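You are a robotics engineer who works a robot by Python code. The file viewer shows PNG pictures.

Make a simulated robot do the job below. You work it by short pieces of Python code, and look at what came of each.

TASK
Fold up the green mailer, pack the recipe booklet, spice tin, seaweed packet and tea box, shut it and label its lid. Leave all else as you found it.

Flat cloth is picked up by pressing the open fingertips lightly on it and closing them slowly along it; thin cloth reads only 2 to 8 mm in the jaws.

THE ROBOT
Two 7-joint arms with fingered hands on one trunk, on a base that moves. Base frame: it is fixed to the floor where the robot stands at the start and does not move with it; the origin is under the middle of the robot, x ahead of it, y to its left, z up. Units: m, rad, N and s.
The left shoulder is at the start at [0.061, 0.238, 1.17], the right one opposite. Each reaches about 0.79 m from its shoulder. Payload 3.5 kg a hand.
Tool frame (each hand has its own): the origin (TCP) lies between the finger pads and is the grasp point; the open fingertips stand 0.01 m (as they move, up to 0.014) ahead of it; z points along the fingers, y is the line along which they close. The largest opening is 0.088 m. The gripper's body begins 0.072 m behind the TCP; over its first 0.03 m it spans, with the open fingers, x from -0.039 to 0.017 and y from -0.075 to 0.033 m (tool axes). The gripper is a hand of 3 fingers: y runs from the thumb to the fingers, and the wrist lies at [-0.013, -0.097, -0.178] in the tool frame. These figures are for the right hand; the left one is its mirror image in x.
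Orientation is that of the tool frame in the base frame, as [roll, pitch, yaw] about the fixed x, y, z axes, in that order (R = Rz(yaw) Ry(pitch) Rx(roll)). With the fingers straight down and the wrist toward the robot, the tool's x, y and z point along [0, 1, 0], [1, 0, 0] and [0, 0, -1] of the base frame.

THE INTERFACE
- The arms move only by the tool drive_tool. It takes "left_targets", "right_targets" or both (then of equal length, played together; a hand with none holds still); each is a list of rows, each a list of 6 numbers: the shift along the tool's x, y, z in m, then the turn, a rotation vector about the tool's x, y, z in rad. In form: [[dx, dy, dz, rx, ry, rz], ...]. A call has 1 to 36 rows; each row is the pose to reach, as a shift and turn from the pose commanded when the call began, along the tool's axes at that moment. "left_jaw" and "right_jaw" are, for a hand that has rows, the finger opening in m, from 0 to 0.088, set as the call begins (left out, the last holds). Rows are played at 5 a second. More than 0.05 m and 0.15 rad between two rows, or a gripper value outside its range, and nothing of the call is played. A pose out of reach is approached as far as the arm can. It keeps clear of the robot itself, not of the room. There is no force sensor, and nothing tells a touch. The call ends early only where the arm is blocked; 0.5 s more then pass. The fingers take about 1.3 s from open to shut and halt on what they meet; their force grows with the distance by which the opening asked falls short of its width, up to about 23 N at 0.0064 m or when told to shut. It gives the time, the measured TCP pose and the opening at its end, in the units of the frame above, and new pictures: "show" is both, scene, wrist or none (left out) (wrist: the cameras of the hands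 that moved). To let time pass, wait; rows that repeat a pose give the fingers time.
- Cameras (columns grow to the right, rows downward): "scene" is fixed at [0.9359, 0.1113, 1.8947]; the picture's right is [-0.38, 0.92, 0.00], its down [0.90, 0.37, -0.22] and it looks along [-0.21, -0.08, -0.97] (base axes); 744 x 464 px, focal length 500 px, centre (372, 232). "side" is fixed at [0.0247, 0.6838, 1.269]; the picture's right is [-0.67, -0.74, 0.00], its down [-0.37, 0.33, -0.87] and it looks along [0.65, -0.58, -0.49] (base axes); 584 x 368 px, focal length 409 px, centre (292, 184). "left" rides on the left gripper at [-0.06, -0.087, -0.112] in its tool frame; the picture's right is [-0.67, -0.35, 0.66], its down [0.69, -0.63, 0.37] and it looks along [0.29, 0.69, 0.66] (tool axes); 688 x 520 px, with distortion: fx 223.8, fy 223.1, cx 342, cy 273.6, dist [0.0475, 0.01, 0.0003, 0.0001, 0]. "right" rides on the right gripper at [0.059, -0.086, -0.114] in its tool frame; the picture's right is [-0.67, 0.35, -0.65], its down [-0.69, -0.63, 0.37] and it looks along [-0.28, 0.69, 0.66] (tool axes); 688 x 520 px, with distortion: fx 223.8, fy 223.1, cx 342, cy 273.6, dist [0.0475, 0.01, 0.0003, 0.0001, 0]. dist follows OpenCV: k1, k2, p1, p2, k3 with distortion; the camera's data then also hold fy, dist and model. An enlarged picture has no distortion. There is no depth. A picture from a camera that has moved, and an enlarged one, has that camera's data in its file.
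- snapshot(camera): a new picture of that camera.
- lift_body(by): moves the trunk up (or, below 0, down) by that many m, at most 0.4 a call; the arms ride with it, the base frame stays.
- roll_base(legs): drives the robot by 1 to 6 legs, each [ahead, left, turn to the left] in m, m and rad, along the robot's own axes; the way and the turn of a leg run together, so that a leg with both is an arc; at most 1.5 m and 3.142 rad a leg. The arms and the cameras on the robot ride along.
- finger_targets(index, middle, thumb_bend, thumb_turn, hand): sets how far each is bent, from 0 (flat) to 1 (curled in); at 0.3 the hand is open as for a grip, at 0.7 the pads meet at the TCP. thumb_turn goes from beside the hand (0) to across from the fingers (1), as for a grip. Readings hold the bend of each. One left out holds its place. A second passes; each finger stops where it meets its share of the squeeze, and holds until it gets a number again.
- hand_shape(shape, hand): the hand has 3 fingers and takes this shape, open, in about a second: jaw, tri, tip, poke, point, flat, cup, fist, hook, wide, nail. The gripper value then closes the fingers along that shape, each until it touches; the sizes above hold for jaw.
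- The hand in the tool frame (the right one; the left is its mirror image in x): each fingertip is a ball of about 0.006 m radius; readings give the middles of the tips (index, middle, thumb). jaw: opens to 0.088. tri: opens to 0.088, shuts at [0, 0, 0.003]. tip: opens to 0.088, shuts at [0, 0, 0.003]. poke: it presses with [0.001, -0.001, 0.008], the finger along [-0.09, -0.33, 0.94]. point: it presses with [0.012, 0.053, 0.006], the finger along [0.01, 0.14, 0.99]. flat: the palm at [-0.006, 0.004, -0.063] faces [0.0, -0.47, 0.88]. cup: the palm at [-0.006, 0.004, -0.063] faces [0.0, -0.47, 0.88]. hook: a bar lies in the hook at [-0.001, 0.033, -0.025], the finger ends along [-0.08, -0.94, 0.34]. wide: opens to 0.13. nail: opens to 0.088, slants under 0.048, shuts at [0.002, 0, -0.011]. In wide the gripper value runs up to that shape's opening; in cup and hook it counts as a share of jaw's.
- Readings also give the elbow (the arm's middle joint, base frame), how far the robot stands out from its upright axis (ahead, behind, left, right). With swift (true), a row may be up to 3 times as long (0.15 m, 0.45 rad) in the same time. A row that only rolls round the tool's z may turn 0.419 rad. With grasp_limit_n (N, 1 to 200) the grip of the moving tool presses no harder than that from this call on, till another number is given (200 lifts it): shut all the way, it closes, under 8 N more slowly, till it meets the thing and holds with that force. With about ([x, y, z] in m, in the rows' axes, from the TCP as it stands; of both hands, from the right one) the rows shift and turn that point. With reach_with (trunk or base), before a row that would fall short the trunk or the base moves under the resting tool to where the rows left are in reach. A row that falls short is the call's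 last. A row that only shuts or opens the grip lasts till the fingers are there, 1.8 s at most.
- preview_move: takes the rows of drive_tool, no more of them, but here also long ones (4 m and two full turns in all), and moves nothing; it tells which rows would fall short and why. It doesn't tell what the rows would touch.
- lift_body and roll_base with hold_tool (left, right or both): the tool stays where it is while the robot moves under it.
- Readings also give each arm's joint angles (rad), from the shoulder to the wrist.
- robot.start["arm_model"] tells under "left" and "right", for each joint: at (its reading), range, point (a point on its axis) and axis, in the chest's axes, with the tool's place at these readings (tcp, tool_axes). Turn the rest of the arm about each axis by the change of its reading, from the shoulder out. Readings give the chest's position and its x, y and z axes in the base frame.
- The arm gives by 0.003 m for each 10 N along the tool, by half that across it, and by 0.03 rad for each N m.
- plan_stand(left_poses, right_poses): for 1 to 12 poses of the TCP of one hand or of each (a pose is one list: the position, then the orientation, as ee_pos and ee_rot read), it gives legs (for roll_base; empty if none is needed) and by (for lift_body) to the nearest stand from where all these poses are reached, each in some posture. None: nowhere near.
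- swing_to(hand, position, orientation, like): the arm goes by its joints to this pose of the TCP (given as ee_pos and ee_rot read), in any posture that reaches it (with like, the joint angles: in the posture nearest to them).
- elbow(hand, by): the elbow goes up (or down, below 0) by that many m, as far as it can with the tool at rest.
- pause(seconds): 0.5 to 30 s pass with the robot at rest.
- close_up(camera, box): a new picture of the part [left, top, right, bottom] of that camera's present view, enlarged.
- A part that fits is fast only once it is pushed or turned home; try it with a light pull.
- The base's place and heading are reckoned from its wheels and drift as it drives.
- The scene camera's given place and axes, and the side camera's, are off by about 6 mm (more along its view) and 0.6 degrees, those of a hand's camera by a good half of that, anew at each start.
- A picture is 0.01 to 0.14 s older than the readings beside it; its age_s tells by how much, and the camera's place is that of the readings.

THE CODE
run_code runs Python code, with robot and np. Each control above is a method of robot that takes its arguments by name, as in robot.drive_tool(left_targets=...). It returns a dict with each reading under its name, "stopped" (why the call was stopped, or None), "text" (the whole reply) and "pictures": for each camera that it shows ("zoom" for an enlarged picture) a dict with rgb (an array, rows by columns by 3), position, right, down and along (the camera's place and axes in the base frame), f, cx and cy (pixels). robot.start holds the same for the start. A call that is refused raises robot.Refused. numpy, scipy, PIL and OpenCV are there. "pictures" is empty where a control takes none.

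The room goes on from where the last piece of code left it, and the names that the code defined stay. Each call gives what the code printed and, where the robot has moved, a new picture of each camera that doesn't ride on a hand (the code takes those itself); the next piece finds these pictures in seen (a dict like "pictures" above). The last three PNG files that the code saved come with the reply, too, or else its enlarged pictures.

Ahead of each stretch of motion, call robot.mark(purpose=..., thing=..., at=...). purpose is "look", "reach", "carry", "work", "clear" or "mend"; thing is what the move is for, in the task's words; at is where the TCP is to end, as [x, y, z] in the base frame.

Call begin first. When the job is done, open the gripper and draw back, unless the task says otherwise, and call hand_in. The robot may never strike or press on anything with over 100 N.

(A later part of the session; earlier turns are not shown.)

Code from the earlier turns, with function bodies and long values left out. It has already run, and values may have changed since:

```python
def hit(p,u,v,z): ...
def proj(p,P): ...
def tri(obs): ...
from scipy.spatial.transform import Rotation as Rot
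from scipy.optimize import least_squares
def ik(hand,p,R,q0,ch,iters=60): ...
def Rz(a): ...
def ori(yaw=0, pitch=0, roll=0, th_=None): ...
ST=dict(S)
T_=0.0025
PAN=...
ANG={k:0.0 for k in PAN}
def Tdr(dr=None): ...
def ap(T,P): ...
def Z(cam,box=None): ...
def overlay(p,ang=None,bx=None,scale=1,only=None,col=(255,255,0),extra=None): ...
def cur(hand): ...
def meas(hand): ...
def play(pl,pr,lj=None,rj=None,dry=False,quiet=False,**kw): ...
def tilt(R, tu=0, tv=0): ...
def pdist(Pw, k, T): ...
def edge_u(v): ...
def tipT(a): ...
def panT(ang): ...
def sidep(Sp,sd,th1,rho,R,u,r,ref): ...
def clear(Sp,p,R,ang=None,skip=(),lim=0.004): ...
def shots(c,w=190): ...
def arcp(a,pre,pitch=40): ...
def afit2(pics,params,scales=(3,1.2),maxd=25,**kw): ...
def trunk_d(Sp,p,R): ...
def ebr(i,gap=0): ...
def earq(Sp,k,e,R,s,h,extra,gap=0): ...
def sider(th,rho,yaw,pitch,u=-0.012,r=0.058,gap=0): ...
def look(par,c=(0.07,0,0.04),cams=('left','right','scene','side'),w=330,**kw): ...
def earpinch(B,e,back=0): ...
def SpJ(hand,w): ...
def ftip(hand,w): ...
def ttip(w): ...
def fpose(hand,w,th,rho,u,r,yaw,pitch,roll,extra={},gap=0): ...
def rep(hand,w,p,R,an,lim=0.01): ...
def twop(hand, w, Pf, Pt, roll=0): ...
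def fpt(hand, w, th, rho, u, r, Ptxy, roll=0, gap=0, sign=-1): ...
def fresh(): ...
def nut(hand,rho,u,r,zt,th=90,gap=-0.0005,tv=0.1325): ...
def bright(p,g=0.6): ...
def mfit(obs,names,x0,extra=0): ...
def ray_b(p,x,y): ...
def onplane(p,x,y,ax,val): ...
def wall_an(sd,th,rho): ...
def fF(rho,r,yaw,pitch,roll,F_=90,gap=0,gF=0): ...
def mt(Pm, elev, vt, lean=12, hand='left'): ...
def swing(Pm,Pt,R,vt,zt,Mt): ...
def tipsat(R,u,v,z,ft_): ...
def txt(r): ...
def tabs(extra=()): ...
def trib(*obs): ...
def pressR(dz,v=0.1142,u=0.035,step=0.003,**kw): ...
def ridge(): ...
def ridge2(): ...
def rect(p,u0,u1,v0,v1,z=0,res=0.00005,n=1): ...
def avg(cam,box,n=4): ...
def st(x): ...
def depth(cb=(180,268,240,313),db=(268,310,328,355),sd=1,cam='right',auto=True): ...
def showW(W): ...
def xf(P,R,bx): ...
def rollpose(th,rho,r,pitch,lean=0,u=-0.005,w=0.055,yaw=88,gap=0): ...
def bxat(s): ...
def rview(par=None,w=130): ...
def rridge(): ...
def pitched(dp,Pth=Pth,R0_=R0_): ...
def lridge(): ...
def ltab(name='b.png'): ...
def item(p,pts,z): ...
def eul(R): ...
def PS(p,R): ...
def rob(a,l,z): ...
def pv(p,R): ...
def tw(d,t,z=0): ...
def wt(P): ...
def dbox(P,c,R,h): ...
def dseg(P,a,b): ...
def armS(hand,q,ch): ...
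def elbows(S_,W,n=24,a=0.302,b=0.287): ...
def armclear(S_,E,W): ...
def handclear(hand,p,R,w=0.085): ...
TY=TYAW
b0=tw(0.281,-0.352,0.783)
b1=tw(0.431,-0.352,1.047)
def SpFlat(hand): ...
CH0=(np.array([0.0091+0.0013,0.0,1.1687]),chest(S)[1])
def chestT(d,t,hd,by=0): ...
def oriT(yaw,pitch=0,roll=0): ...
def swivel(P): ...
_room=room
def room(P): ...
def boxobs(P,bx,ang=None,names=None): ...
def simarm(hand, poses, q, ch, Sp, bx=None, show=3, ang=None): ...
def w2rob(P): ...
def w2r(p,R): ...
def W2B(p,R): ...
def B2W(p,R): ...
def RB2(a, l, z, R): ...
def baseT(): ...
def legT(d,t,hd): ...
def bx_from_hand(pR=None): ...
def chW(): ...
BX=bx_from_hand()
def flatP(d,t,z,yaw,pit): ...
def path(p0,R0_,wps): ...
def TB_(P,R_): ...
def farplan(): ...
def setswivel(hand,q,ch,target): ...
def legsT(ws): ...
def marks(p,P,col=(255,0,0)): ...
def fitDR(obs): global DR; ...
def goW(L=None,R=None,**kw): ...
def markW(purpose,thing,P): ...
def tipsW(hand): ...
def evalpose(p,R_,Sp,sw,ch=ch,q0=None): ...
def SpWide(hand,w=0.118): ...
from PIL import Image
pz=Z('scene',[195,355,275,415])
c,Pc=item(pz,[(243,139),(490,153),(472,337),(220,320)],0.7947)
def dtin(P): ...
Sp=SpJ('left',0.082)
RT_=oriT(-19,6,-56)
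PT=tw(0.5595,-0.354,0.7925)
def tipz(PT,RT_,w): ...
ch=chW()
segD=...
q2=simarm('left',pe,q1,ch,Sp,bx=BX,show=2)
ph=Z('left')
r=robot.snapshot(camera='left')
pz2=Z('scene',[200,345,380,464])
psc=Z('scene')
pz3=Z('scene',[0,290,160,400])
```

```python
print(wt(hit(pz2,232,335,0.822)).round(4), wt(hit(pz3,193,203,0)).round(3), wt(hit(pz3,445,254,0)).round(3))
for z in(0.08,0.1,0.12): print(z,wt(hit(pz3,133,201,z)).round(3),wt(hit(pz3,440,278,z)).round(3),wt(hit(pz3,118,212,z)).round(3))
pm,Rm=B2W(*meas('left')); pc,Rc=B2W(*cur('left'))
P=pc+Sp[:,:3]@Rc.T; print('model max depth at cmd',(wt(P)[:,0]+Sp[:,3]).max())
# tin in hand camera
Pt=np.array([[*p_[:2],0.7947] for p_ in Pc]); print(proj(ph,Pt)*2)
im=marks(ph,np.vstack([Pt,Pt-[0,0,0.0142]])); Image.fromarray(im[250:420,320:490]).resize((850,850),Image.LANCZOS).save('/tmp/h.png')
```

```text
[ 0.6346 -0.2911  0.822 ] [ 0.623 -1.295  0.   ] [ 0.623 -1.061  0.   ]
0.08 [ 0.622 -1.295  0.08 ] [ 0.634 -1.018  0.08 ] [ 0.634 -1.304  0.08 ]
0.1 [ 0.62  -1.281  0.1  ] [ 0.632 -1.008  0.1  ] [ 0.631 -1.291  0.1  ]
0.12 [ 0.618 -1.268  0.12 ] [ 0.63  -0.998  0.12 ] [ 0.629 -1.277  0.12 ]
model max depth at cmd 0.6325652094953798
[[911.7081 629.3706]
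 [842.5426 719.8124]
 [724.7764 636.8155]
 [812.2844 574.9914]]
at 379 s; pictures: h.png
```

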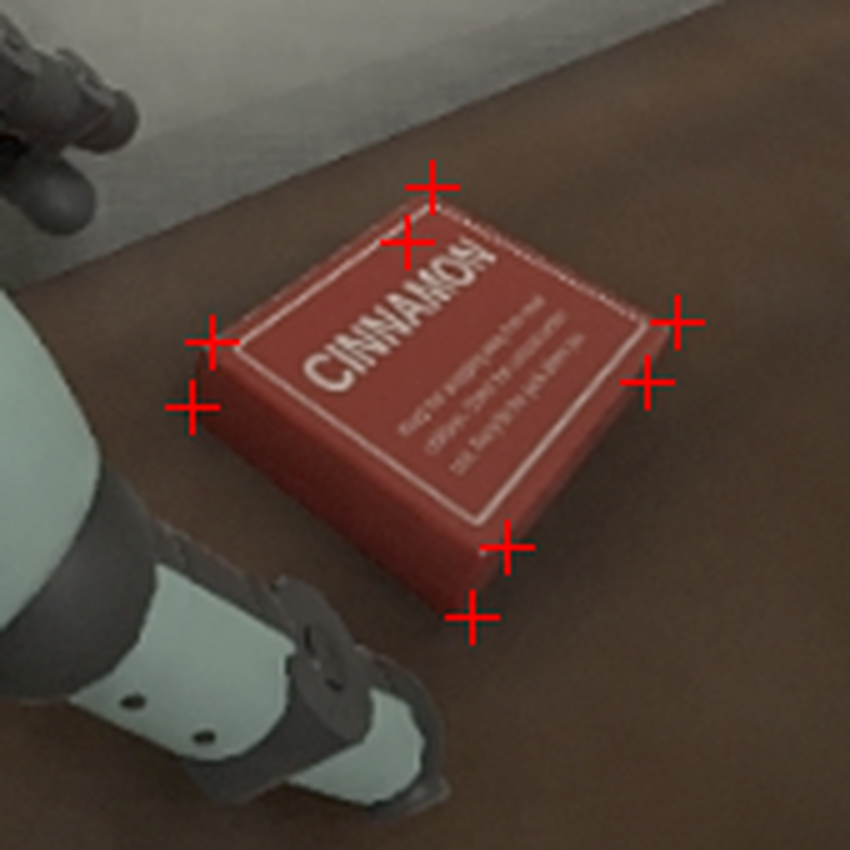

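```python
def room(P):
    o=_room(P); o['wall']=0.624-wt(P)[:,0]; return o
hp=[(648,320),(480,524),(237,350),(435,205)]; sp=[(254,152),(478,167),(463,325),(233,307)]
A=np.array([hit(ph,320+x/5-0.4,250+y/5-0.4,0.7947) for x,y in hp]); Bq=np.array([hit(pz,x,y,0.7947) for x,y in sp])
print(wt(A).round(4),wt(Bq).round(4),wt(A.mean(0))-wt(Bq.mean(0)))
for (x,y),(u,v) in zip(hp,sp): print(wt(np.array(tri(ph,320+x/5-0.4,250+y/5-0.4,pz,u,v)[0])) if False else '',end='')
PT=tw(0.5595,-0.353,0.7922)
segE=[(tw(0.5615,-0.322,0.8005),RT_,0.014),(PT,RT_,0.009)]
pe=path(pc,Rc,segE); q2=simarm('left',pe,np.array(ST['left_joint angles']),chW(),SpJ('left',0.078),bx=BX,show=9)
for p_,R_ in pe: print(wt(p_).round(3),tipz(p_,R_,0.078)[1:], (wt(p_+SpJ('left',0.078)[:,:3]@R_.T)[:,0]+Sp[:,3]).max().round(4))
```

```text
[[ 0.5449 -0.3955  0.7947]
 [ 0.5364 -0.332   0.7947]
 [ 0.577  -0.3269  0.7947]
 [ 0.585  -0.3895  0.7947]] [[ 0.5438 -0.3958  0.7947]
 [ 0.536  -0.3339  0.7947]
 [ 0.5772 -0.3279  0.7947]
 [ 0.5845 -0.391   0.7947]] [0.0004 0.0011 0.    ]
0 err 0.0001 tcp [ 0.57 -0.31  0.8 ] elb [0.27 0.01 0.9 ] sw -28 q [ 0.3   0.75  0.76  0.97  1.51 -0.79  0.34] mg 0.94
5 err 0.0 tcp [ 0.56 -0.35  0.79] elb [ 0.27 -0.02  0.9 ] sw -24 q [ 0.41  0.75  0.72  0.86  1.47 -0.73  0.28] mg 0.83
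{'board': (0.012, 5), 'foot': (0.035, 5), 'strut': (0.026, 5), 'wall': (-0.002, 0), 'tableArm': (0.034, 5)}
[ 0.567 -0.314  0.803] (0.0107, 0.024) 0.6258
[ 0.562 -0.324  0.8  ] (0.0079, 0.0178) 0.6214
[ 0.561 -0.331  0.798] (0.006, 0.0131) 0.6202
[ 0.56  -0.338  0.796] (0.004, 0.0089) 0.6197
[ 0.56  -0.346  0.794] (0.002, 0.0053) 0.6192
[ 0.559 -0.353  0.792] (0.0001, 0.003) 0.6187
at 379 s; pictures: none, as the robot has not moved
```

```python
markW('reach','spice tin',PT)
r=goW(L=segE,lj=0.078)
print(tipsW('left'), ST['left_fingertips'])
ph=Z('left',[250,200,470,440]); pz2=Z('scene',[200,300,420,437])
```

```text
6 rows; clock 381.0
left tcp [ 0.067  -0.6357  0.0102] err mm [ 0.7 -1.   0.9] rad [-0.002 -0.001  0.002] open 0.0791 bend [0.34, 0.34, 0.35, 0.98] 
    tips [[0.1033, -0.6577, 0.0167], [0.1096, -0.6518, 0.0064], [0.0249, -0.6197, 0.0049]] 
    q [0.389, 0.747, 0.712, 0.908, 1.456, -0.733, 0.325] elb [-0.195 -0.276  0.115]
right tcp [-0.8754 -0.6086  0.1378] err mm [ 0.4 -0.4  0.1] rad [0.001 0.003 0.003] open 0.031 bend [0.57, 0.56, 0.56, 1.0] 
    tips [[-0.8564, -0.6187, 0.1379], [-0.8655, -0.63, 0.1387], [-0.8907, -0.5947, 0.1322]] 
    q [0.417, 1.567, -0.274, 2.26, 1.705, -0.824, 0.262] elb [-1.182 -0.329  0.314]
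[[ 0.5981 -0.3733  0.7995]
 [ 0.6039 -0.367   0.7892]
 [ 0.5172 -0.3409  0.7877]] [[-0.005, 0.0425, 0.004], [0.0082, 0.0449, 0.0034], [-0.0004, -0.0453, 0.0016]]
at 381 s; pictures: scene, side, 930_zoom.png, 931_zoom.png
```

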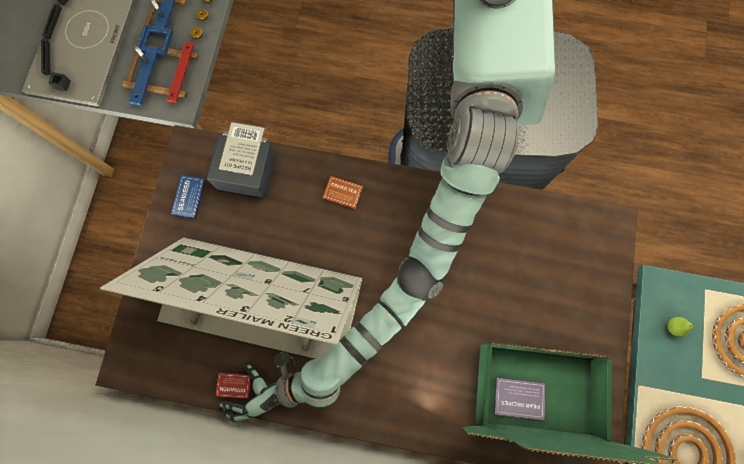

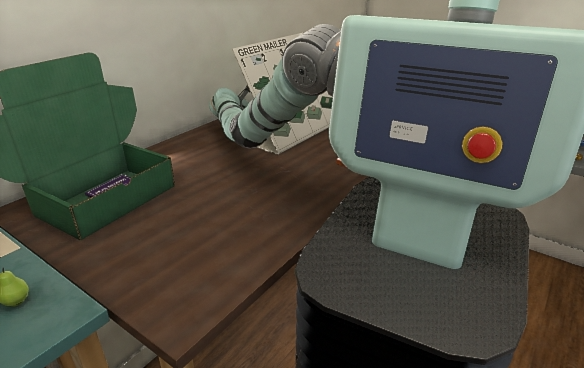

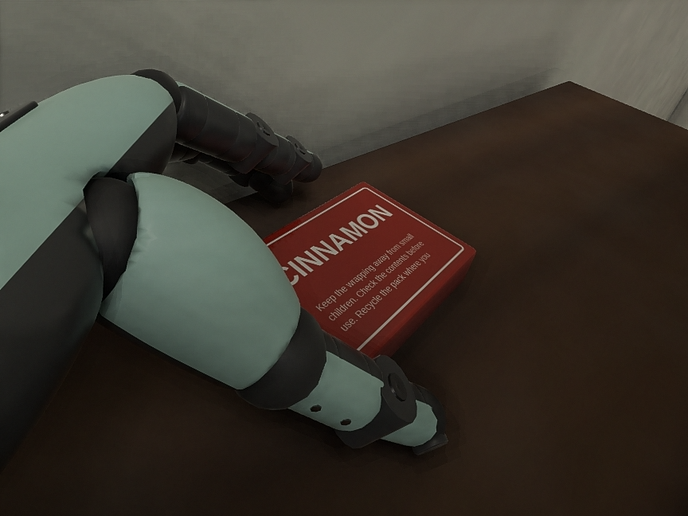

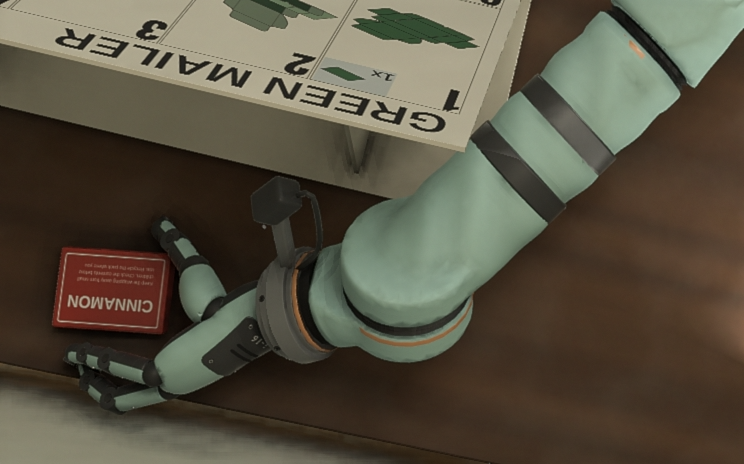

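```python
markW('reach','spice tin',PT)
r=play([cur('left')],None,lj=0.0,grasp_limit_n=12)
print(tipsW('left'), ST['left_fingertips'])
ph=Z('left',[250,200,470,440]); pz2=Z('scene',[200,350,320,425])
```

```text
1 rows; clock 383.1
left tcp [ 0.0672 -0.6356  0.0106] err mm [ 0.9 -0.9  1.3] rad [-0.001 -0.004  0.004] open 0.0528 bend [0.41, 0.47, 0.52, 1.0] 
    tips [[0.0975, -0.6566, 0.0152], [0.0974, -0.6461, 0.004], [0.043, -0.6273, 0.007]] 
    q [0.389, 0.747, 0.712, 0.908, 1.456, -0.733, 0.323] elb [-0.195 -0.276  0.115]
right tcp [-0.8754 -0.6086  0.1378] err mm [ 0.4 -0.4  0.1] rad [0.001 0.003 0.003] open 0.031 bend [0.57, 0.56, 0.56, 1.0] 
    tips [[-0.8564, -0.6187, 0.1379], [-0.8655, -0.63, 0.1387], [-0.8907, -0.5947, 0.1322]] 
    q [0.417, 1.567, -0.274, 2.26, 1.705, -0.824, 0.262] elb [-1.182 -0.329  0.314]
[[ 0.5922 -0.3727  0.7981]
 [ 0.5913 -0.3622  0.7868]
 [ 0.5357 -0.3472  0.7899]] [[-0.0048, 0.0364, 0.006], [0.0095, 0.031, 0.004], [-0.0003, -0.0258, 0.0019]]
at 383 s; pictures: scene, side, 934_zoom.png, 935_zoom.png
```

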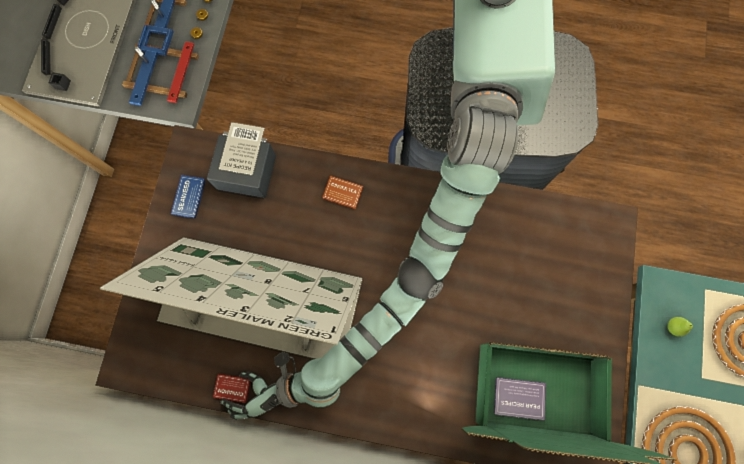

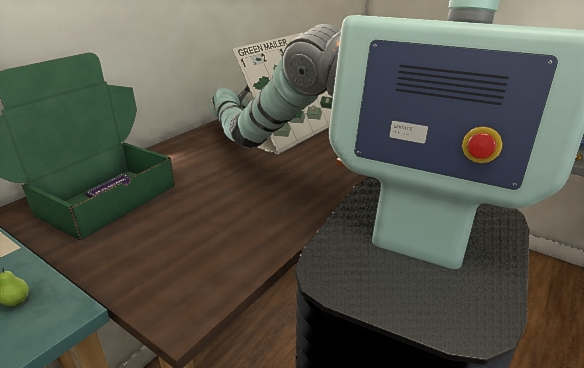

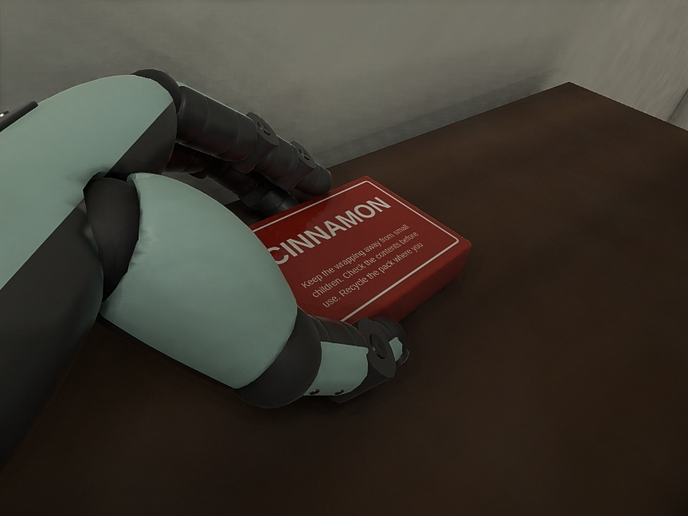

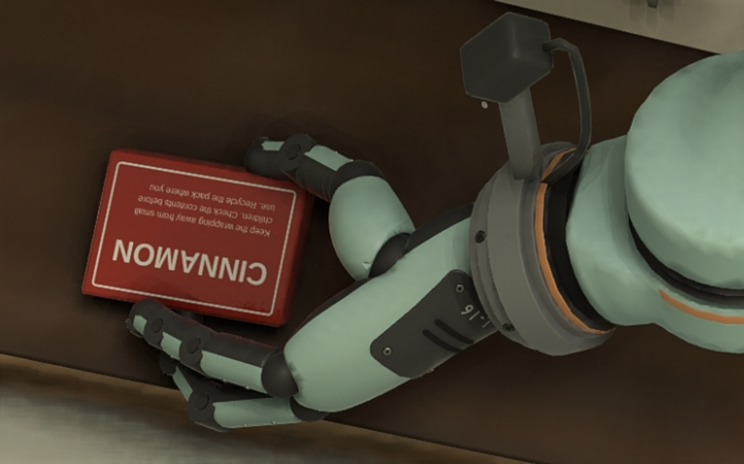

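```python
markW('carry','spice tin',B2W((0.02,-0.03,0.016),np.eye(3))[0])
r=goW(L=[(tw(0.558,-0.349,0.804),RT_,0.008,0.004),(tw(0.555,-0.325,0.815),RT_,0.014)])
print(tipsW('left'), ST['left_fingertips'])
ph=Z('left',[250,200,470,440]); pz2=Z('scene',[200,350,320,425])
```

```text
4 rows; clock 384.4
left tcp [ 0.0653 -0.6051  0.033 ] err mm [1.6 1.4 0.9] rad [-0.    -0.003  0.003] open 0.0519 bend [0.42, 0.47, 0.52, 1.0] 
    tips [[0.0935, -0.6253, 0.0372], [0.0955, -0.6156, 0.0263], [0.0411, -0.5967, 0.0295]] 
    q [0.258, 0.749, 0.726, 1.103, 1.426, -0.782, 0.504] elb [-0.196 -0.239  0.11 ]
right tcp [-0.8753 -0.6085  0.1379] err mm [ 0.4 -0.3  0.2] rad [0.001 0.003 0.003] open 0.031 bend [0.57, 0.56, 0.56, 1.0] 
    tips [[-0.8564, -0.6186, 0.138], [-0.8654, -0.6299, 0.1388], [-0.8907, -0.5946, 0.1323]] 
    q [0.419, 1.567, -0.274, 2.26, 1.707, -0.824, 0.262] elb [-1.182 -0.329  0.314]
[[ 0.586  -0.3417  0.82  ]
 [ 0.5873 -0.3319  0.8092]
 [ 0.5317 -0.3169  0.8123]] [[-0.0047, 0.0341, 0.0061], [0.0095, 0.031, 0.004], [-0.0003, -0.0258, 0.0019]]
at 384 s; pictures: scene, side, 938_zoom.png, 939_zoom.png
```

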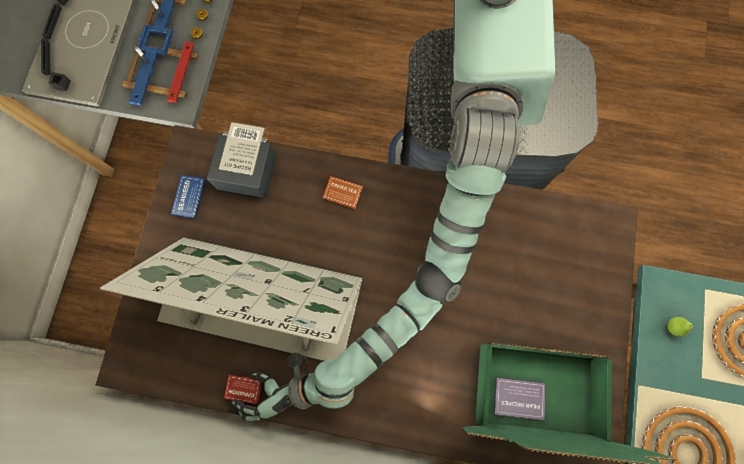

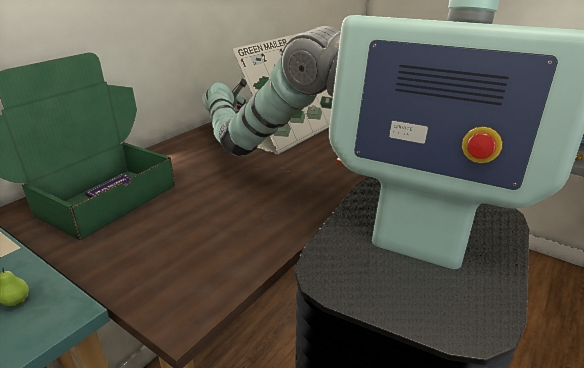

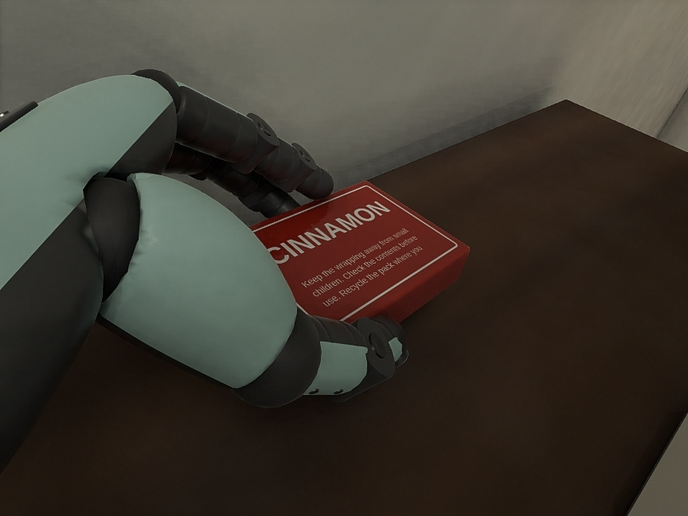

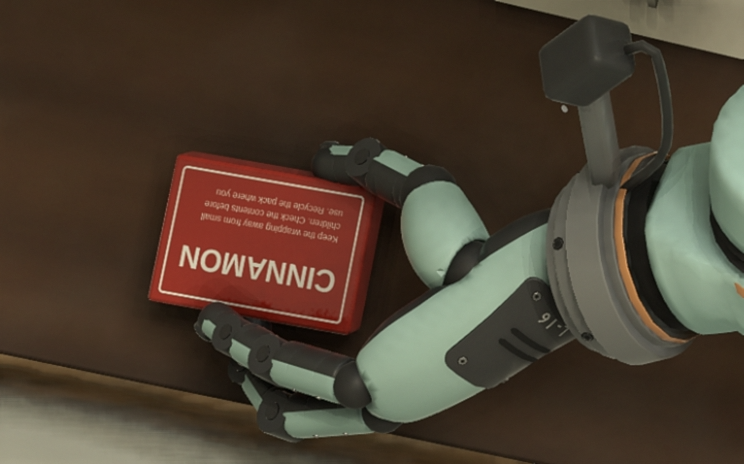

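```python
wr=np.array([[-0.0206,-0.0314,0.007],[-0.0206,0.0314,0.007],[0.0206,0.0314,0.007],[0.0206,-0.0314,0.007]])
pm,Rm=B2W(*meas('left'))
def res(x):
    R_=Rot.from_rotvec(x[3:]).as_matrix()@Rz(TY); P=x[:3]+wr@R_.T
    return np.r_[(proj(pz2,P)-np.array([(186,166),(372,195),(340,322),(160,292)])).ravel(),(proj(ph,P[[0,3]])-np.array([(458,243),(365,184)])).ravel()]
s=least_squares(res,np.r_[tw(0.56,-0.33,0.81),0,0,0]); print(wt(s.x[:3]).round(4),np.degrees(Rz(-TY)@s.x[3:]).round(1),s.fun.round(1))
Rt=Rot.from_rotvec(s.x[3:]).as_matrix()@Rz(TY); tin_h=(Rm.T@(s.x[:3]-pm),Rm.T@Rt); print(tin_h[0].round(4))
cor=np.array([[a*0.024,b*0.0348,c_*0.007] for a in(-1,1) for b in(-1,1) for c_ in(-1,1)])
corH=tin_h[0]+cor@tin_h[1].T
So=SpJ('left',0.068)
out=[]
for yaw in range(-45,5,5):
  for roll in range(-58,-24,4):
    for pitch in (-6,0,6,12):
      R_=ori(yaw,pitch,roll); n=R_@tin_h[1][:,2]; tl=np.degrees(np.arccos(n[2]))
      for (u,v) in[(0.018,-0.045),(0.025,-0.045),(0.01,-0.045),(0.018,-0.035),(0.018,-0.055)]:
        C=corH@R_.T; p=np.array([u,v,0])-R_@tin_h[0]; p[2]=0.0085-C[:,2].min()
        P=p+So[:,:3]@R_.T; T=panT(ANG); d=min((pdist(P,k,T)-So[:,3]).min() for k in('F','B','lid','iL','iR','oL','oR','sL','sR','fL'))
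        out.append((round(tl,1),round(float(d),4),yaw,pitch,roll,u,v,round(float((P[:,2]-So[:,3]).min()),4)))
good=sorted([o for o in out if o[1]>0.009]); 
for o in good[:15]: print(o)
```

```text
[ 0.5614 -0.3352  0.8089] [-0.7  0.8  2.1] [ 0.2  1.2 -3.4  1.3  4.2  0.8  0.4  1.2  1.7  1.8  3.1 -0.4]
[0.0012 0.0076 0.0123]
(np.float64(8.3), 0.0102, -10, 0, -50, 0.018, -0.055, 0.0155)
(np.float64(8.3), 0.0113, -5, 0, -50, 0.018, -0.045, 0.0155)
(np.float64(8.3), 0.0121, -5, 0, -50, 0.018, -0.055, 0.0155)
(np.float64(9.0), 0.0097, -10, 6, -46, 0.01, -0.045, 0.0188)
(np.float64(9.0), 0.0103, -15, 6, -46, 0.018, -0.055, 0.0188)
(np.float64(9.0), 0.0103, -10, 6, -46, 0.018, -0.045, 0.0188)
(np.float64(9.0), 0.0109, -10, 6, -46, 0.018, -0.055, 0.0188)
(np.float64(11.2), 0.0104, -10, 0, -46, 0.018, -0.055, 0.0179)
(np.float64(11.2), 0.0104, -10, 0, -46, 0.018, -0.045, 0.0179)
(np.float64(11.2), 0.0104, -10, 0, -46, 0.018, -0.035, 0.0179)
(np.float64(11.2), 0.011, 0, 0, -46, 0.01, -0.045, 0.0179)
(np.float64(11.2), 0.0118, -30, 0, -46, 0.01, -0.045, 0.0179)
(np.float64(11.2), 0.0129, -25, 0, -46, 0.01, -0.045, 0.0179)
(np.float64(11.2), 0.0129, -5, 0, -46, 0.018, -0.055, 0.0179)
(np.float64(11.2), 0.0129, -5, 0, -46, 0.018, -0.045, 0.0179)
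at 384 s; pictures: none, as the robot has not moved
```

```python
Rp=ori(-10,5,-45); C=corH@Rp.T; pP=np.array([0.017,-0.045,0])-Rp@tin_h[0]; pP[2]=0.0075-C[:,2].min(); print(pP.round(4), (pP+C).round(3), np.degrees(np.arccos((Rp@tin_h[1][:,2])[2])))
Sg=np.vstack([SpJ('left',0.054),np.c_[corH,np.full(8,0.001)]])
W=lambda p,R_,*a:(*B2W(p,R_),*a)
segF=[(tw(0.545,-0.21,0.835),oriT(-20,6,-54),0.035,0.04),
      (tw(0.455,-0.07,0.875),oriT(-20,5,-48),0.046,0.06),
      (tw(0.43,0.10,0.905),oriT(-12,5,-45),0.046,0.05),
      W(pP+[-0.004,0.0,0.095],Rp,0.04,0.03),
      W(pP+[0,0,0.015],Rp,0.025),W(pP,Rp,0.008)]
pf=path(*B2W(*cur('left')),segF); print(len(pf)); q3=simarm('left',pf,np.array(ST['left_joint angles']),chW(),Sg,bx=BX,show=2)
```

```text
[ 0.0101 -0.0358  0.0301] [[ 0.001 -0.082  0.008]
 [ 0.001 -0.085  0.021]
 [-0.014 -0.015  0.019]
 [-0.014 -0.018  0.033]
 [ 0.048 -0.072  0.009]
 [ 0.048 -0.075  0.023]
 [ 0.033 -0.005  0.021]
 [ 0.033 -0.008  0.035]] 10.078998315461593
20
0 err 0.0 tcp [ 0.55 -0.31  0.82] elb [0.27 0.04 0.89] sw -32 q [ 0.2   0.74  0.74  1.16  1.44 -0.8   0.53] mg 1.12
2 err 0.0001 tcp [ 0.55 -0.24  0.83] elb [0.26 0.1  0.89] sw -38 q [ 0.    0.72  0.83  1.34  1.53 -0.87  0.57] mg 1.12
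4 err 0.0001 tcp [ 0.52 -0.17  0.85] elb [0.24 0.17 0.89] sw -46 q [-0.24  0.65  0.93  1.6   1.58 -0.93  0.67] mg 0.91
6 err 0.0001 tcp [ 0.47 -0.09  0.87] elb [0.19 0.24 0.91] sw -54 q [-0.49  0.53  1.03  1.87  1.64 -0.99  0.75] mg 0.64
8 err 0.0001 tcp [ 0.45 -0.01  0.89] elb [0.14 0.29 0.93] sw -60 q [-0.69  0.39  1.16  1.99  1.79 -1.03  0.69] mg 0.46
10 err 0.0001 tcp [0.43 0.08 0.9 ] elb [0.09 0.32 0.96] sw -64 q [-0.83  0.26  1.29  1.97  2.   -1.09  0.55] mg 0.32
12 err 0.0 tcp [0.44 0.16 0.91] elb [0.08 0.33 0.97] sw -65 q [-0.89  0.23  1.38  1.79  2.19 -1.19  0.4 ] mg 0.27
14 err 0.0 tcp [0.46 0.23 0.9 ] elb [0.08 0.33 0.98] sw -64 q [-0.89  0.26  1.44  1.54  2.32 -1.3   0.27] mg 0.26
16 err 0.0 tcp [0.46 0.24 0.85] elb [0.09 0.32 0.95] sw -62 q [-0.8   0.26  1.42  1.44  2.28 -1.31  0.15] mg 0.35
18 err 0.0002 tcp [0.46 0.24 0.82] elb [0.09 0.31 0.94] sw -60 q [-0.75  0.25  1.42  1.37  2.27 -1.31  0.08] mg 0.4
19 err 0.0002 tcp [0.46 0.24 0.81] elb [0.09 0.3  0.94] sw -60 q [-0.74  0.25  1.41  1.35  2.26 -1.31  0.06] mg 0.41
{'board': (0.049, 0), 'foot': (0.048, 0), 'strut': (0.03, 0), 'wall': (0.017, 0), 'tableArm': (0.055, 1), 'F': (0.009, 19), 'B': (0.017, 19), 'lid': (0.018, 16), 'tuck': (0.064, 13), 'fR': (0.042, 12), 'oL': (0.008, 19), 'oR': (0.027, 13), 'iL': (0.008, 19), 'iR': (0.026, 13)}
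at 384 s; pictures: none, as the robot has not moved
```

```python
pb=Z('scene',[450,320,680,464]); im=overlay(pb)
try: Image.fromarray(im).save('/tmp/o.png')
except Exception as e: print(type(im),e)
```

```text
at 384 s; pictures: o.png
```

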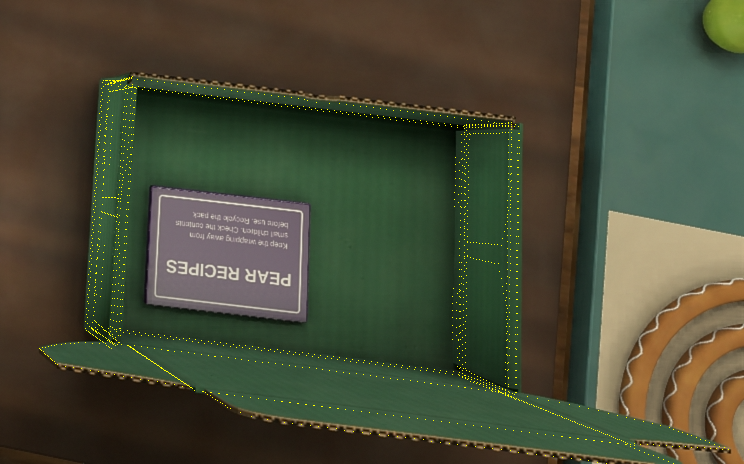

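```python
markW('carry','spice tin',segF[-1][0])
r=goW(L=segF)
print(ST['left_fingertips'])
ph=Z('left',[150,130,520,460]); pb=Z('scene',[450,320,680,464])
```

```text
20 rows; clock 389.4
left tcp [ 0.0121 -0.038   0.0295] err mm [ 2.1 -2.2 -0.5] rad [-0.008 -0.005  0.001] open 0.0484 bend [0.45, 0.47, 0.53, 1.0] 
    tips [[0.0432, -0.0494, 0.0317], [0.0434, -0.04, 0.0229], [-0.0129, -0.0356, 0.027]] 
    q [-0.716, 0.257, 1.44, 1.342, 2.253, -1.337, 0.073] elb [-0.346  0.048  0.148]
right tcp [-0.8743 -0.6078  0.1384] err mm [1.5 0.3 0.7] rad [-0.     0.001  0.003] open 0.031 bend [0.57, 0.56, 0.56, 1.0] 
    tips [[-0.8553, -0.618, 0.1385], [-0.8643, -0.6292, 0.1393], [-0.8896, -0.594, 0.1328]] 
    q [0.424, 1.569, -0.274, 2.258, 1.712, -0.827, 0.26] elb [-1.181 -0.333  0.312]
[[-0.0035, 0.0326, 0.0048], [0.0092, 0.0304, 0.0042], [-0.0012, -0.0252, 0.0015]]
at 389 s; pictures: scene, side, 943_zoom.png, 944_zoom.png
```

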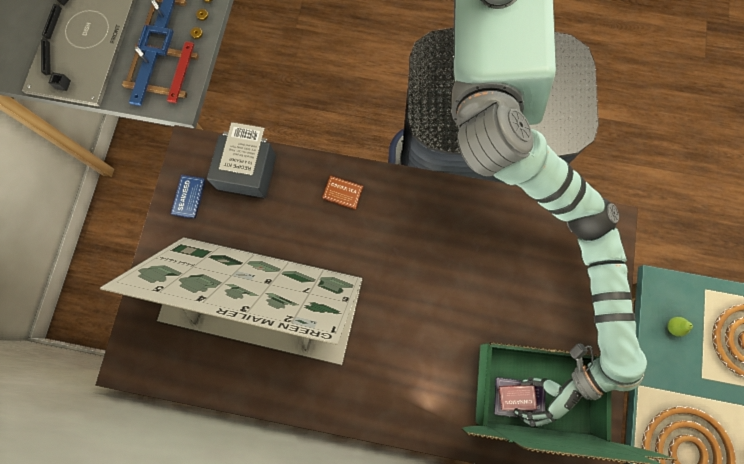

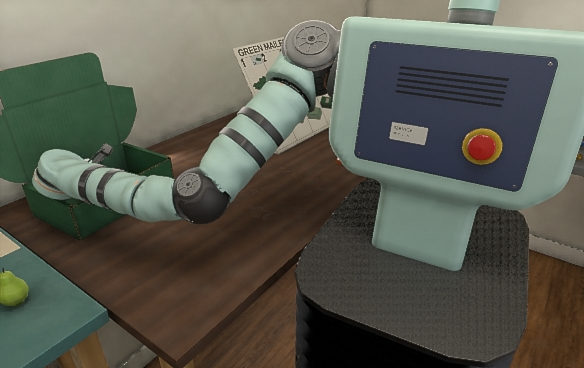

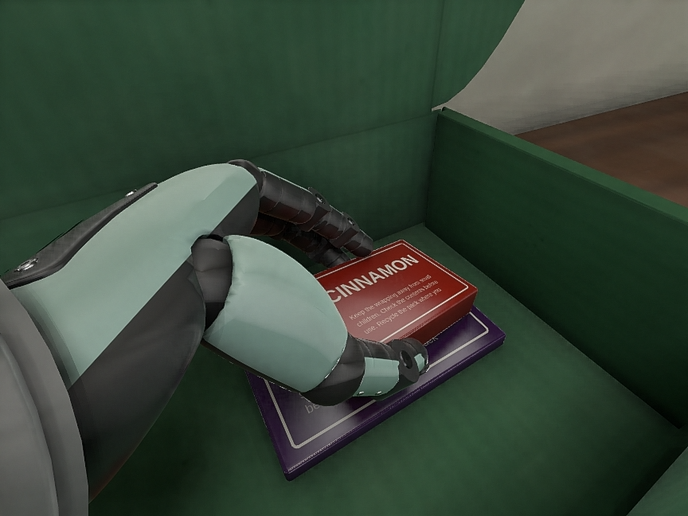

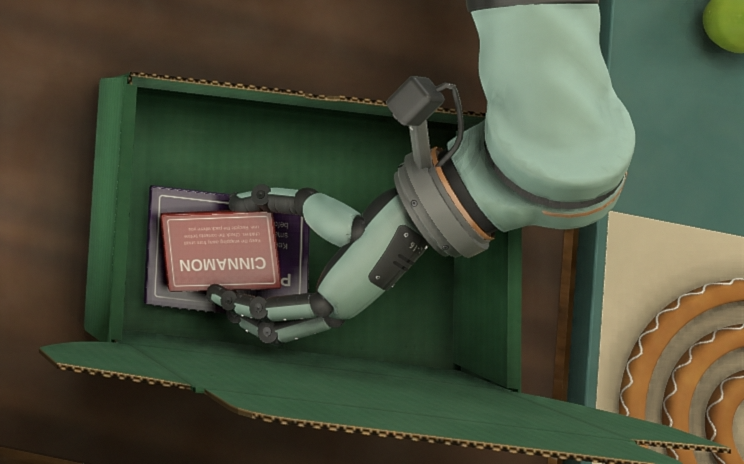

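```python
pS=Z('scene',[140,165,235,225]); pT=Z('scene',[300,165,390,221]); pD=Z('scene',[160,110,330,216])
```

```text
at 389 s; pictures: 946_zoom.png, 947_zoom.png, 948_zoom.png
```

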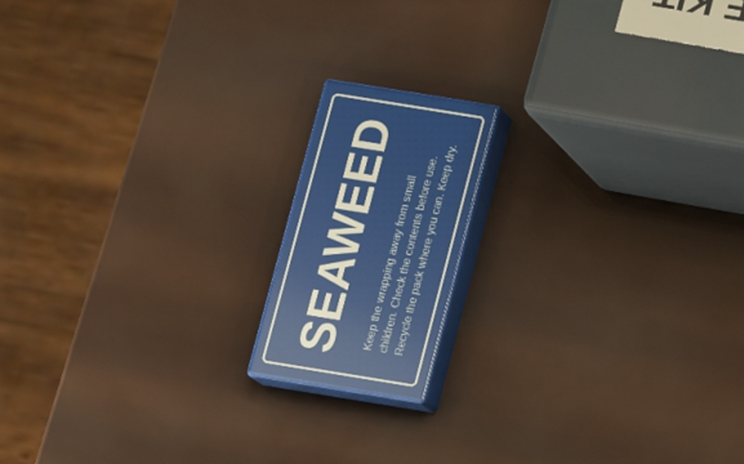

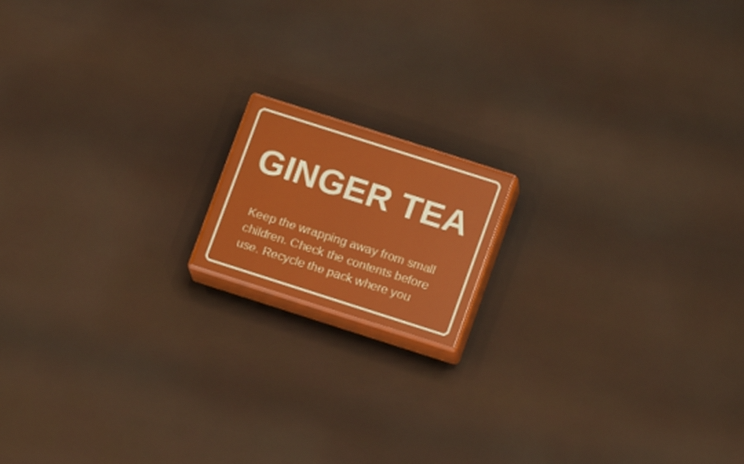

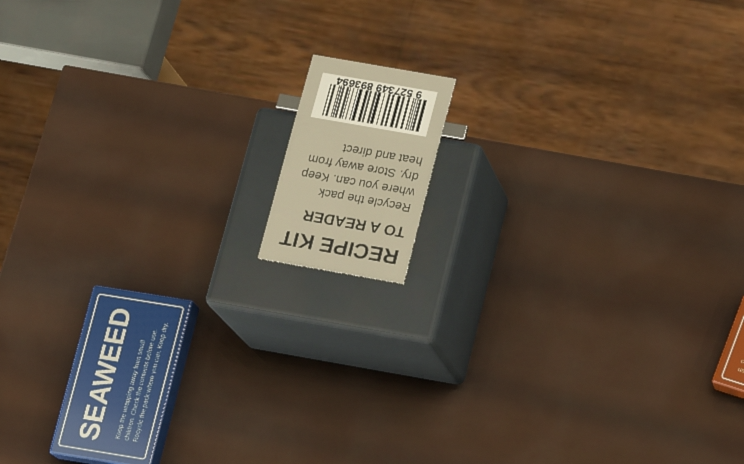

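```python
def height(p,top,bot):
    B_=hit(p,*bot,0.7805); zs=np.linspace(0.782,0.87,200); d=[np.linalg.norm(hit(p,*top,z)[:2]-B_[:2]) for z in zs]; i=int(np.argmin(d)); return round(zs[i]-0.7805,4),round(d[i],4)
print(height(pS,(423,403),(434,413)),height(pS,(501,105),(511,118)),height(pS,(247,373),(260,387)))
cS,PS=item(pS,[(326,79),(501,105),(423,403),(247,373)],0.7905); print(wt(cS),wt(PS).round(3))
print(height(pT,(188,264),(189,279)),height(pT,(456,350),(456,365)))
cT,PTe=item(pT,[(253,93),(516,174),(456,350),(188,264)],0.7935); print(wt(cT),wt(PTe).round(3))
print([wt(hit(pD,x,y,0.853)).round(3) for x,y in[(259,109),(480,143),(432,345),(206,300)]], wt(hit(pD,250,347,0.7805)).round(3))
```

```text
(np.float64(0.0103), np.float64(0.0005)) (np.float64(0.0108), np.float64(0.0007)) (np.float64(0.0121), np.float64(0.0013))
[ 0.7851 -0.4185  0.7905] len 0.0544 0.0943 dir 103.4 13.0
[ 0.1697 -0.5722  0.7905] [[ 0.123 -0.6    0.79 ]
 [ 0.122 -0.546  0.79 ]
 [ 0.216 -0.544  0.79 ]
 [ 0.217 -0.598  0.79 ]]
(np.float64(0.0134), np.float64(0.0011)) (np.float64(0.0152), np.float64(0.0006))
[ 0.6372 -0.0894  0.7935] len 0.0789 0.0537 dir 94.5 4.4
[ 0.0933 -0.2195  0.7935] [[ 0.062 -0.255  0.794]
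 [ 0.072 -0.177  0.794]
 [ 0.125 -0.184  0.794]
 [ 0.115 -0.262  0.794]]
[array([ 0.032, -0.513,  0.853]), array([ 0.029, -0.397,  0.853]), array([ 0.139, -0.395,  0.853]), array([ 0.137, -0.513,  0.853])] [ 0.139 -0.513  0.78 ]
at 389 s; pictures: none, as the robot has not moved
```

```python
RS=oriT(-89,0,0); PSg=tw(0.171,-0.5722,0.7905)   # tips 3 mm ahead of TCP -> ball centres 7 mm over the table
So=SpJ('left',0.076)
segG=[W(pP+[-0.002,0.008,0.03],Rp,0.02,0.01),W(pP+[-0.012,0.0,0.095],ori(-20,4,-38),0.04,0.04),
      (tw(0.30,0.07,0.92),oriT(-50,2,-18),0.046,0.08),
      (tw(0.19,-0.15,0.915),oriT(-75,0,-5),0.046,0.08),
      (tw(0.19,-0.53,0.90),RS,0.046,0.04),
      (PSg+[0,0,0.045],RS,0.03)]
pg=path(*B2W(*cur('left')),segG); print(len(pg)); q3=simarm('left',pg,np.array(ST['left_joint angles']),chW(),So,bx=BX,show=3)
pg2=path(*pg[-1],[(PSg,RS,0.015)]); q4=simarm('left',pg2,q3,chW(),So,bx=BX,show=3)
```

```text
26
0 err 0.0 tcp [0.46 0.24 0.83] elb [0.09 0.31 0.94] sw -59 q [-0.75  0.25  1.44  1.38  2.26 -1.34  0.11] mg 0.4
3 err 0.0 tcp [0.44 0.23 0.9 ] elb [0.09 0.34 0.99] sw -65 q [-0.93  0.31  1.45  1.55  2.35 -1.46  0.21] mg 0.23
6 err 0.0 tcp [0.36 0.13 0.92] elb [0.05 0.34 0.99] sw -67 q [-0.98  0.19  1.4   2.08  2.26 -1.47  0.26] mg 0.17
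9 err 0.0053 tcp [0.28 0.02 0.92] elb [0.08 0.35 1.04] sw -78 q [-1.11  0.33  1.23  2.49  2.01 -1.25  0.35] mg 0.02
10 err 0.0332 tcp [ 0.26 -0.02  0.92] elb [0.12 0.35 1.06] sw -83 q [-1.13  0.49  1.16  2.49  1.91 -1.15  0.42] mg 0.02
11 err 0.0543 tcp [ 0.24 -0.05  0.92] elb [0.18 0.33 1.08] sw -87 q [-1.13  0.7   1.11  2.49  1.77 -1.07  0.56] mg 0.02
12 err 0.0655 tcp [ 0.22 -0.09  0.92] elb [0.24 0.29 1.11] sw -93 q [-1.13  0.97  1.07  2.49  1.61 -1.    0.78] mg 0.02
13 err 0.0601 tcp [ 0.2  -0.14  0.92] elb [0.3  0.23 1.14] sw -99 q [-1.13  1.26  1.06  2.49  1.44 -0.97  1.06] mg 0.02
14 err 0.0844 tcp [ 0.19 -0.18  0.91] elb [0.33 0.15 1.17] sw -102 q [-1.13  1.52  1.09  2.49  1.34 -0.98  1.29] mg 0.02
15 err 0.0035 tcp [ 0.19 -0.22  0.91] elb [0.34 0.11 1.18] sw -108 q [-1.13  1.71  1.09  2.49  1.21 -0.98  1.48] mg 0.02
18 err 0.0002 tcp [ 0.19 -0.36  0.91] elb [ 0.32 -0.03  1.21] sw -118 q [-1.1   2.18  1.05  2.05  1.31 -0.78  1.37] mg 0.05
21 err 0.0171 tcp [ 0.19 -0.49  0.9 ] elb [ 0.26 -0.12  1.21] sw -128 q [-1.13  2.55  1.    1.49  1.73 -0.56  0.87] mg 0.02
22 err 0.0534 tcp [ 0.19 -0.53  0.89] elb [ 0.26 -0.12  1.21] sw -129 q [-1.13  2.55  0.98  1.45  1.75 -0.51  0.81] mg 0.02
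23 err 0.0812 tcp [ 0.18 -0.55  0.87] elb [ 0.26 -0.12  1.21] sw -131 q [-1.13  2.55  0.95  1.46  1.68 -0.45  0.85] mg 0.02
24 err 0.1068 tcp [ 0.18 -0.56  0.85] elb [ 0.27 -0.12  1.21] sw -132 q [-1.13  2.55  0.91  1.48  1.58 -0.39  0.95] mg 0.02
25 err 0.1222 tcp [ 0.17 -0.57  0.84] elb [ 0.27 -0.12  1.21] sw -133 q [-1.13  2.55  0.89  1.49  1.51 -0.37  1.02] mg 0.02
{'disp': (0.026, 25), 'F': (0.024, 0), 'B': (0.013, 0), 'lid': (0.014, 1), 'tuck': (0.066, 3), 'fR': (0.063, 3), 'oL': (0.023, 0), 'oR': (0.047, 5), 'iL': (0.023, 0), 'iR': (0.047, 5)}
0 err 0.1276 tcp [ 0.17 -0.57  0.82] elb [ 0.27 -0.12  1.21] sw -134 q [-1.13  2.55  0.87  1.5   1.46 -0.35  1.06] mg 0.02
1 err 0.1339 tcp [ 0.17 -0.57  0.81] elb [ 0.27 -0.12  1.2 ] sw -135 q [-1.13  2.55  0.85  1.51  1.39 -0.33  1.12] mg 0.02
2 err 0.1404 tcp [ 0.17 -0.57  0.8 ] elb [ 0.27 -0.12  1.2 ] sw -136 q [-1.13  2.55  0.83  1.52  1.32 -0.31  1.19] mg 0.02
3 err 0.1465 tcp [ 0.17 -0.57  0.79] elb [ 0.27 -0.12  1.2 ] sw -137 q [-1.13  2.55  0.81  1.53  1.26 -0.3   1.25] mg 0.02
{'disp': (0.024, 1)}
at 389 s; pictures: none, as the robot has not moved
```

```python
print(np.array(PAN['fL'][3]).round(4)); print(np.array(PAN['tuck'][3]).round(4)); print(ANG)
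T=panT(ANG)
for k in('oR','iR'):
    P=np.array(PAN[k][3]); Q=ap(T[k],np.c_[P,np.zeros(len(P))]); Q2=ap(T[k],np.c_[P,np.full(len(P),-T_)]); print(k,Q[:,1].min().round(4),Q[:,1].max().round(4),Q2[:,1].min().round(4),Q2[:,1].max().round(4),Q[:,2].max().round(4))
bt=baseT(); ch=chW(); Rb=Rz(np.radians(bt[2])+TY); CHL=(Rb.T@(ch[0]-tw(bt[0],bt[1],0)),Rb.T@ch[1]); print(CHL[0],CH0[0])
def chL(d,t,hd,C=None):
    C=C or CHL; Rr=Rz(np.radians(hd)+TY); return tw(d,t,0)+Rr@C[0],Rr@C[1]
RW=tilt(ori(-90),20); pW=np.array([-0.025,-0.1228,0.058])
segH=[(pP+[-0.002,0.008,0.028],Rp,0.02,0.01),(pP+[-0.02,-0.02,0.085],tilt(ori(-45,2,-20),8),0.046,0.04),(pW+[-0.015,0,0.05],RW,0.046,0.02),(pW,RW,0.02)]
pg=[B2W(*x) for x in path(*cur('left'),segH)]; print(len(pg)); q3=simarm('left',pg,np.array(ST['left_joint angles']),chW(),SpJ('left',0.068),bx=BX,show=3)
q=q3
for f in np.linspace(0,1,11)[1:]:
    c_=chL(-0.199-0.101*min(1,1.25*f),0.08+0.02*f,-81.8*(1-f)); q,e,P=ik('left',*pg[-1],q,c_); print(round(f,1),round(e,4),q.round(2),wt(P[3]).round(2),round(swivel(P)))
q5=q
```

```text
[[0.157  0.1125]
 [0.16   0.127 ]
 [0.173  0.146 ]
 [0.195  0.163 ]
 [0.222  0.178 ]
 [0.279  0.178 ]
 [0.303  0.1125]]
[[ 0.3095 -0.108 ]
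 [ 0.358  -0.108 ]
 [ 0.372  -0.102 ]
 [ 0.378  -0.088 ]
 [ 0.378   0.088 ]
 [ 0.372   0.102 ]
 [ 0.358   0.108 ]
 [ 0.3095  0.108 ]]
{'base': 0.0, 'F': np.float64(87.07229990013377), 'B': np.float64(90.25922917751869), 'lid': 0, 'tuck': 0, 'eFL': 90, 'eBL': 90, 'oL': 90, 'sL': 90, 'iL': 90, 'fL': 0, 'eFR': 90, 'eBR': 90, 'oR': 90, 'sR': 90, 'iR': 90, 'fR': 0, 'tip': 0}
oR -0.1223 -0.1222 -0.1248 -0.1248 0.0743
iR -0.1183 -0.1182 -0.1158 -0.1157 0.0742
[0.032  0.0024 1.1039] [0.0104 0.     1.1687]
17
0 err 0.0 tcp [0.46 0.24 0.83] elb [0.09 0.31 0.94] sw -59 q [-0.75  0.25  1.44  1.38  2.26 -1.34  0.11] mg 0.4
3 err 0.0 tcp [0.45 0.24 0.86] elb [0.1  0.32 0.96] sw -61 q [-0.83  0.3   1.46  1.47  2.28 -1.45  0.03] mg 0.33
6 err 0.0 tcp [0.44 0.22 0.89] elb [0.11 0.33 0.99] sw -62 q [-0.89  0.36  1.47  1.61  2.26 -1.56 -0.1 ] mg 0.26
9 err 0.0 tcp [0.43 0.19 0.9 ] elb [0.11 0.33 0.98] sw -60 q [-0.86  0.34  1.49  1.77  2.2  -1.63 -0.32] mg 0.3
12 err 0.0 tcp [0.42 0.16 0.89] elb [0.11 0.32 0.96] sw -56 q [-0.8   0.32  1.49  1.94  2.13 -1.7  -0.55] mg 0.35
15 err 0.0 tcp [0.43 0.15 0.86] elb [0.11 0.3  0.93] sw -52 q [-0.7   0.29  1.45  1.94  2.02 -1.73 -0.73] mg 0.46
16 err 0.0 tcp [0.43 0.15 0.84] elb [0.11 0.29 0.92] sw -51 q [-0.66  0.28  1.44  1.9   1.99 -1.72 -0.76] mg 0.49
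{'F': (0.024, 0), 'B': (0.015, 0), 'lid': (0.016, 1), 'tuck': (0.067, 6), 'fR': (0.053, 7), 'oL': (0.023, 0), 'oR': (0.028, 16), 'iL': (0.023, 0), 'iR': (0.022, 16)}
0.1 0.0 [-0.55  0.43  1.3   1.93  1.91 -1.71 -0.68] [0.12 0.31 0.91] -49
0.2 0.0 [-0.41  0.58  1.14  1.93  1.83 -1.7  -0.6 ] [0.13 0.34 0.9 ] -47
0.3 0.0 [-0.24  0.71  0.94  1.88  1.76 -1.69 -0.55] [0.13 0.35 0.9 ] -45
0.4 0.0 [-0.01  0.8   0.7   1.8   1.7  -1.67 -0.52] [0.14 0.36 0.9 ] -43
0.5 0.0 [ 0.24  0.84  0.45  1.69  1.64 -1.66 -0.52] [0.14 0.37 0.91] -41
0.6 0.0 [ 0.52  0.8   0.22  1.53  1.58 -1.64 -0.56] [0.13 0.36 0.91] -38
0.7 0.0 [ 0.78  0.69  0.05  1.33  1.51 -1.62 -0.64] [0.12 0.35 0.92] -34
0.8 0.0001 [ 1.02  0.53 -0.07  1.05  1.44 -1.56 -0.78] [0.11 0.33 0.95] -29
0.9 0.0 [ 1.24  0.36 -0.15  0.74  1.39 -1.45 -0.94] [0.1  0.32 0.99] -26
1.0 0.0102 [ 1.55  0.17 -0.18  0.19  1.39 -1.23 -1.27] [0.09 0.29 1.06] 155
at 389 s; pictures: none, as the robot has not moved
```

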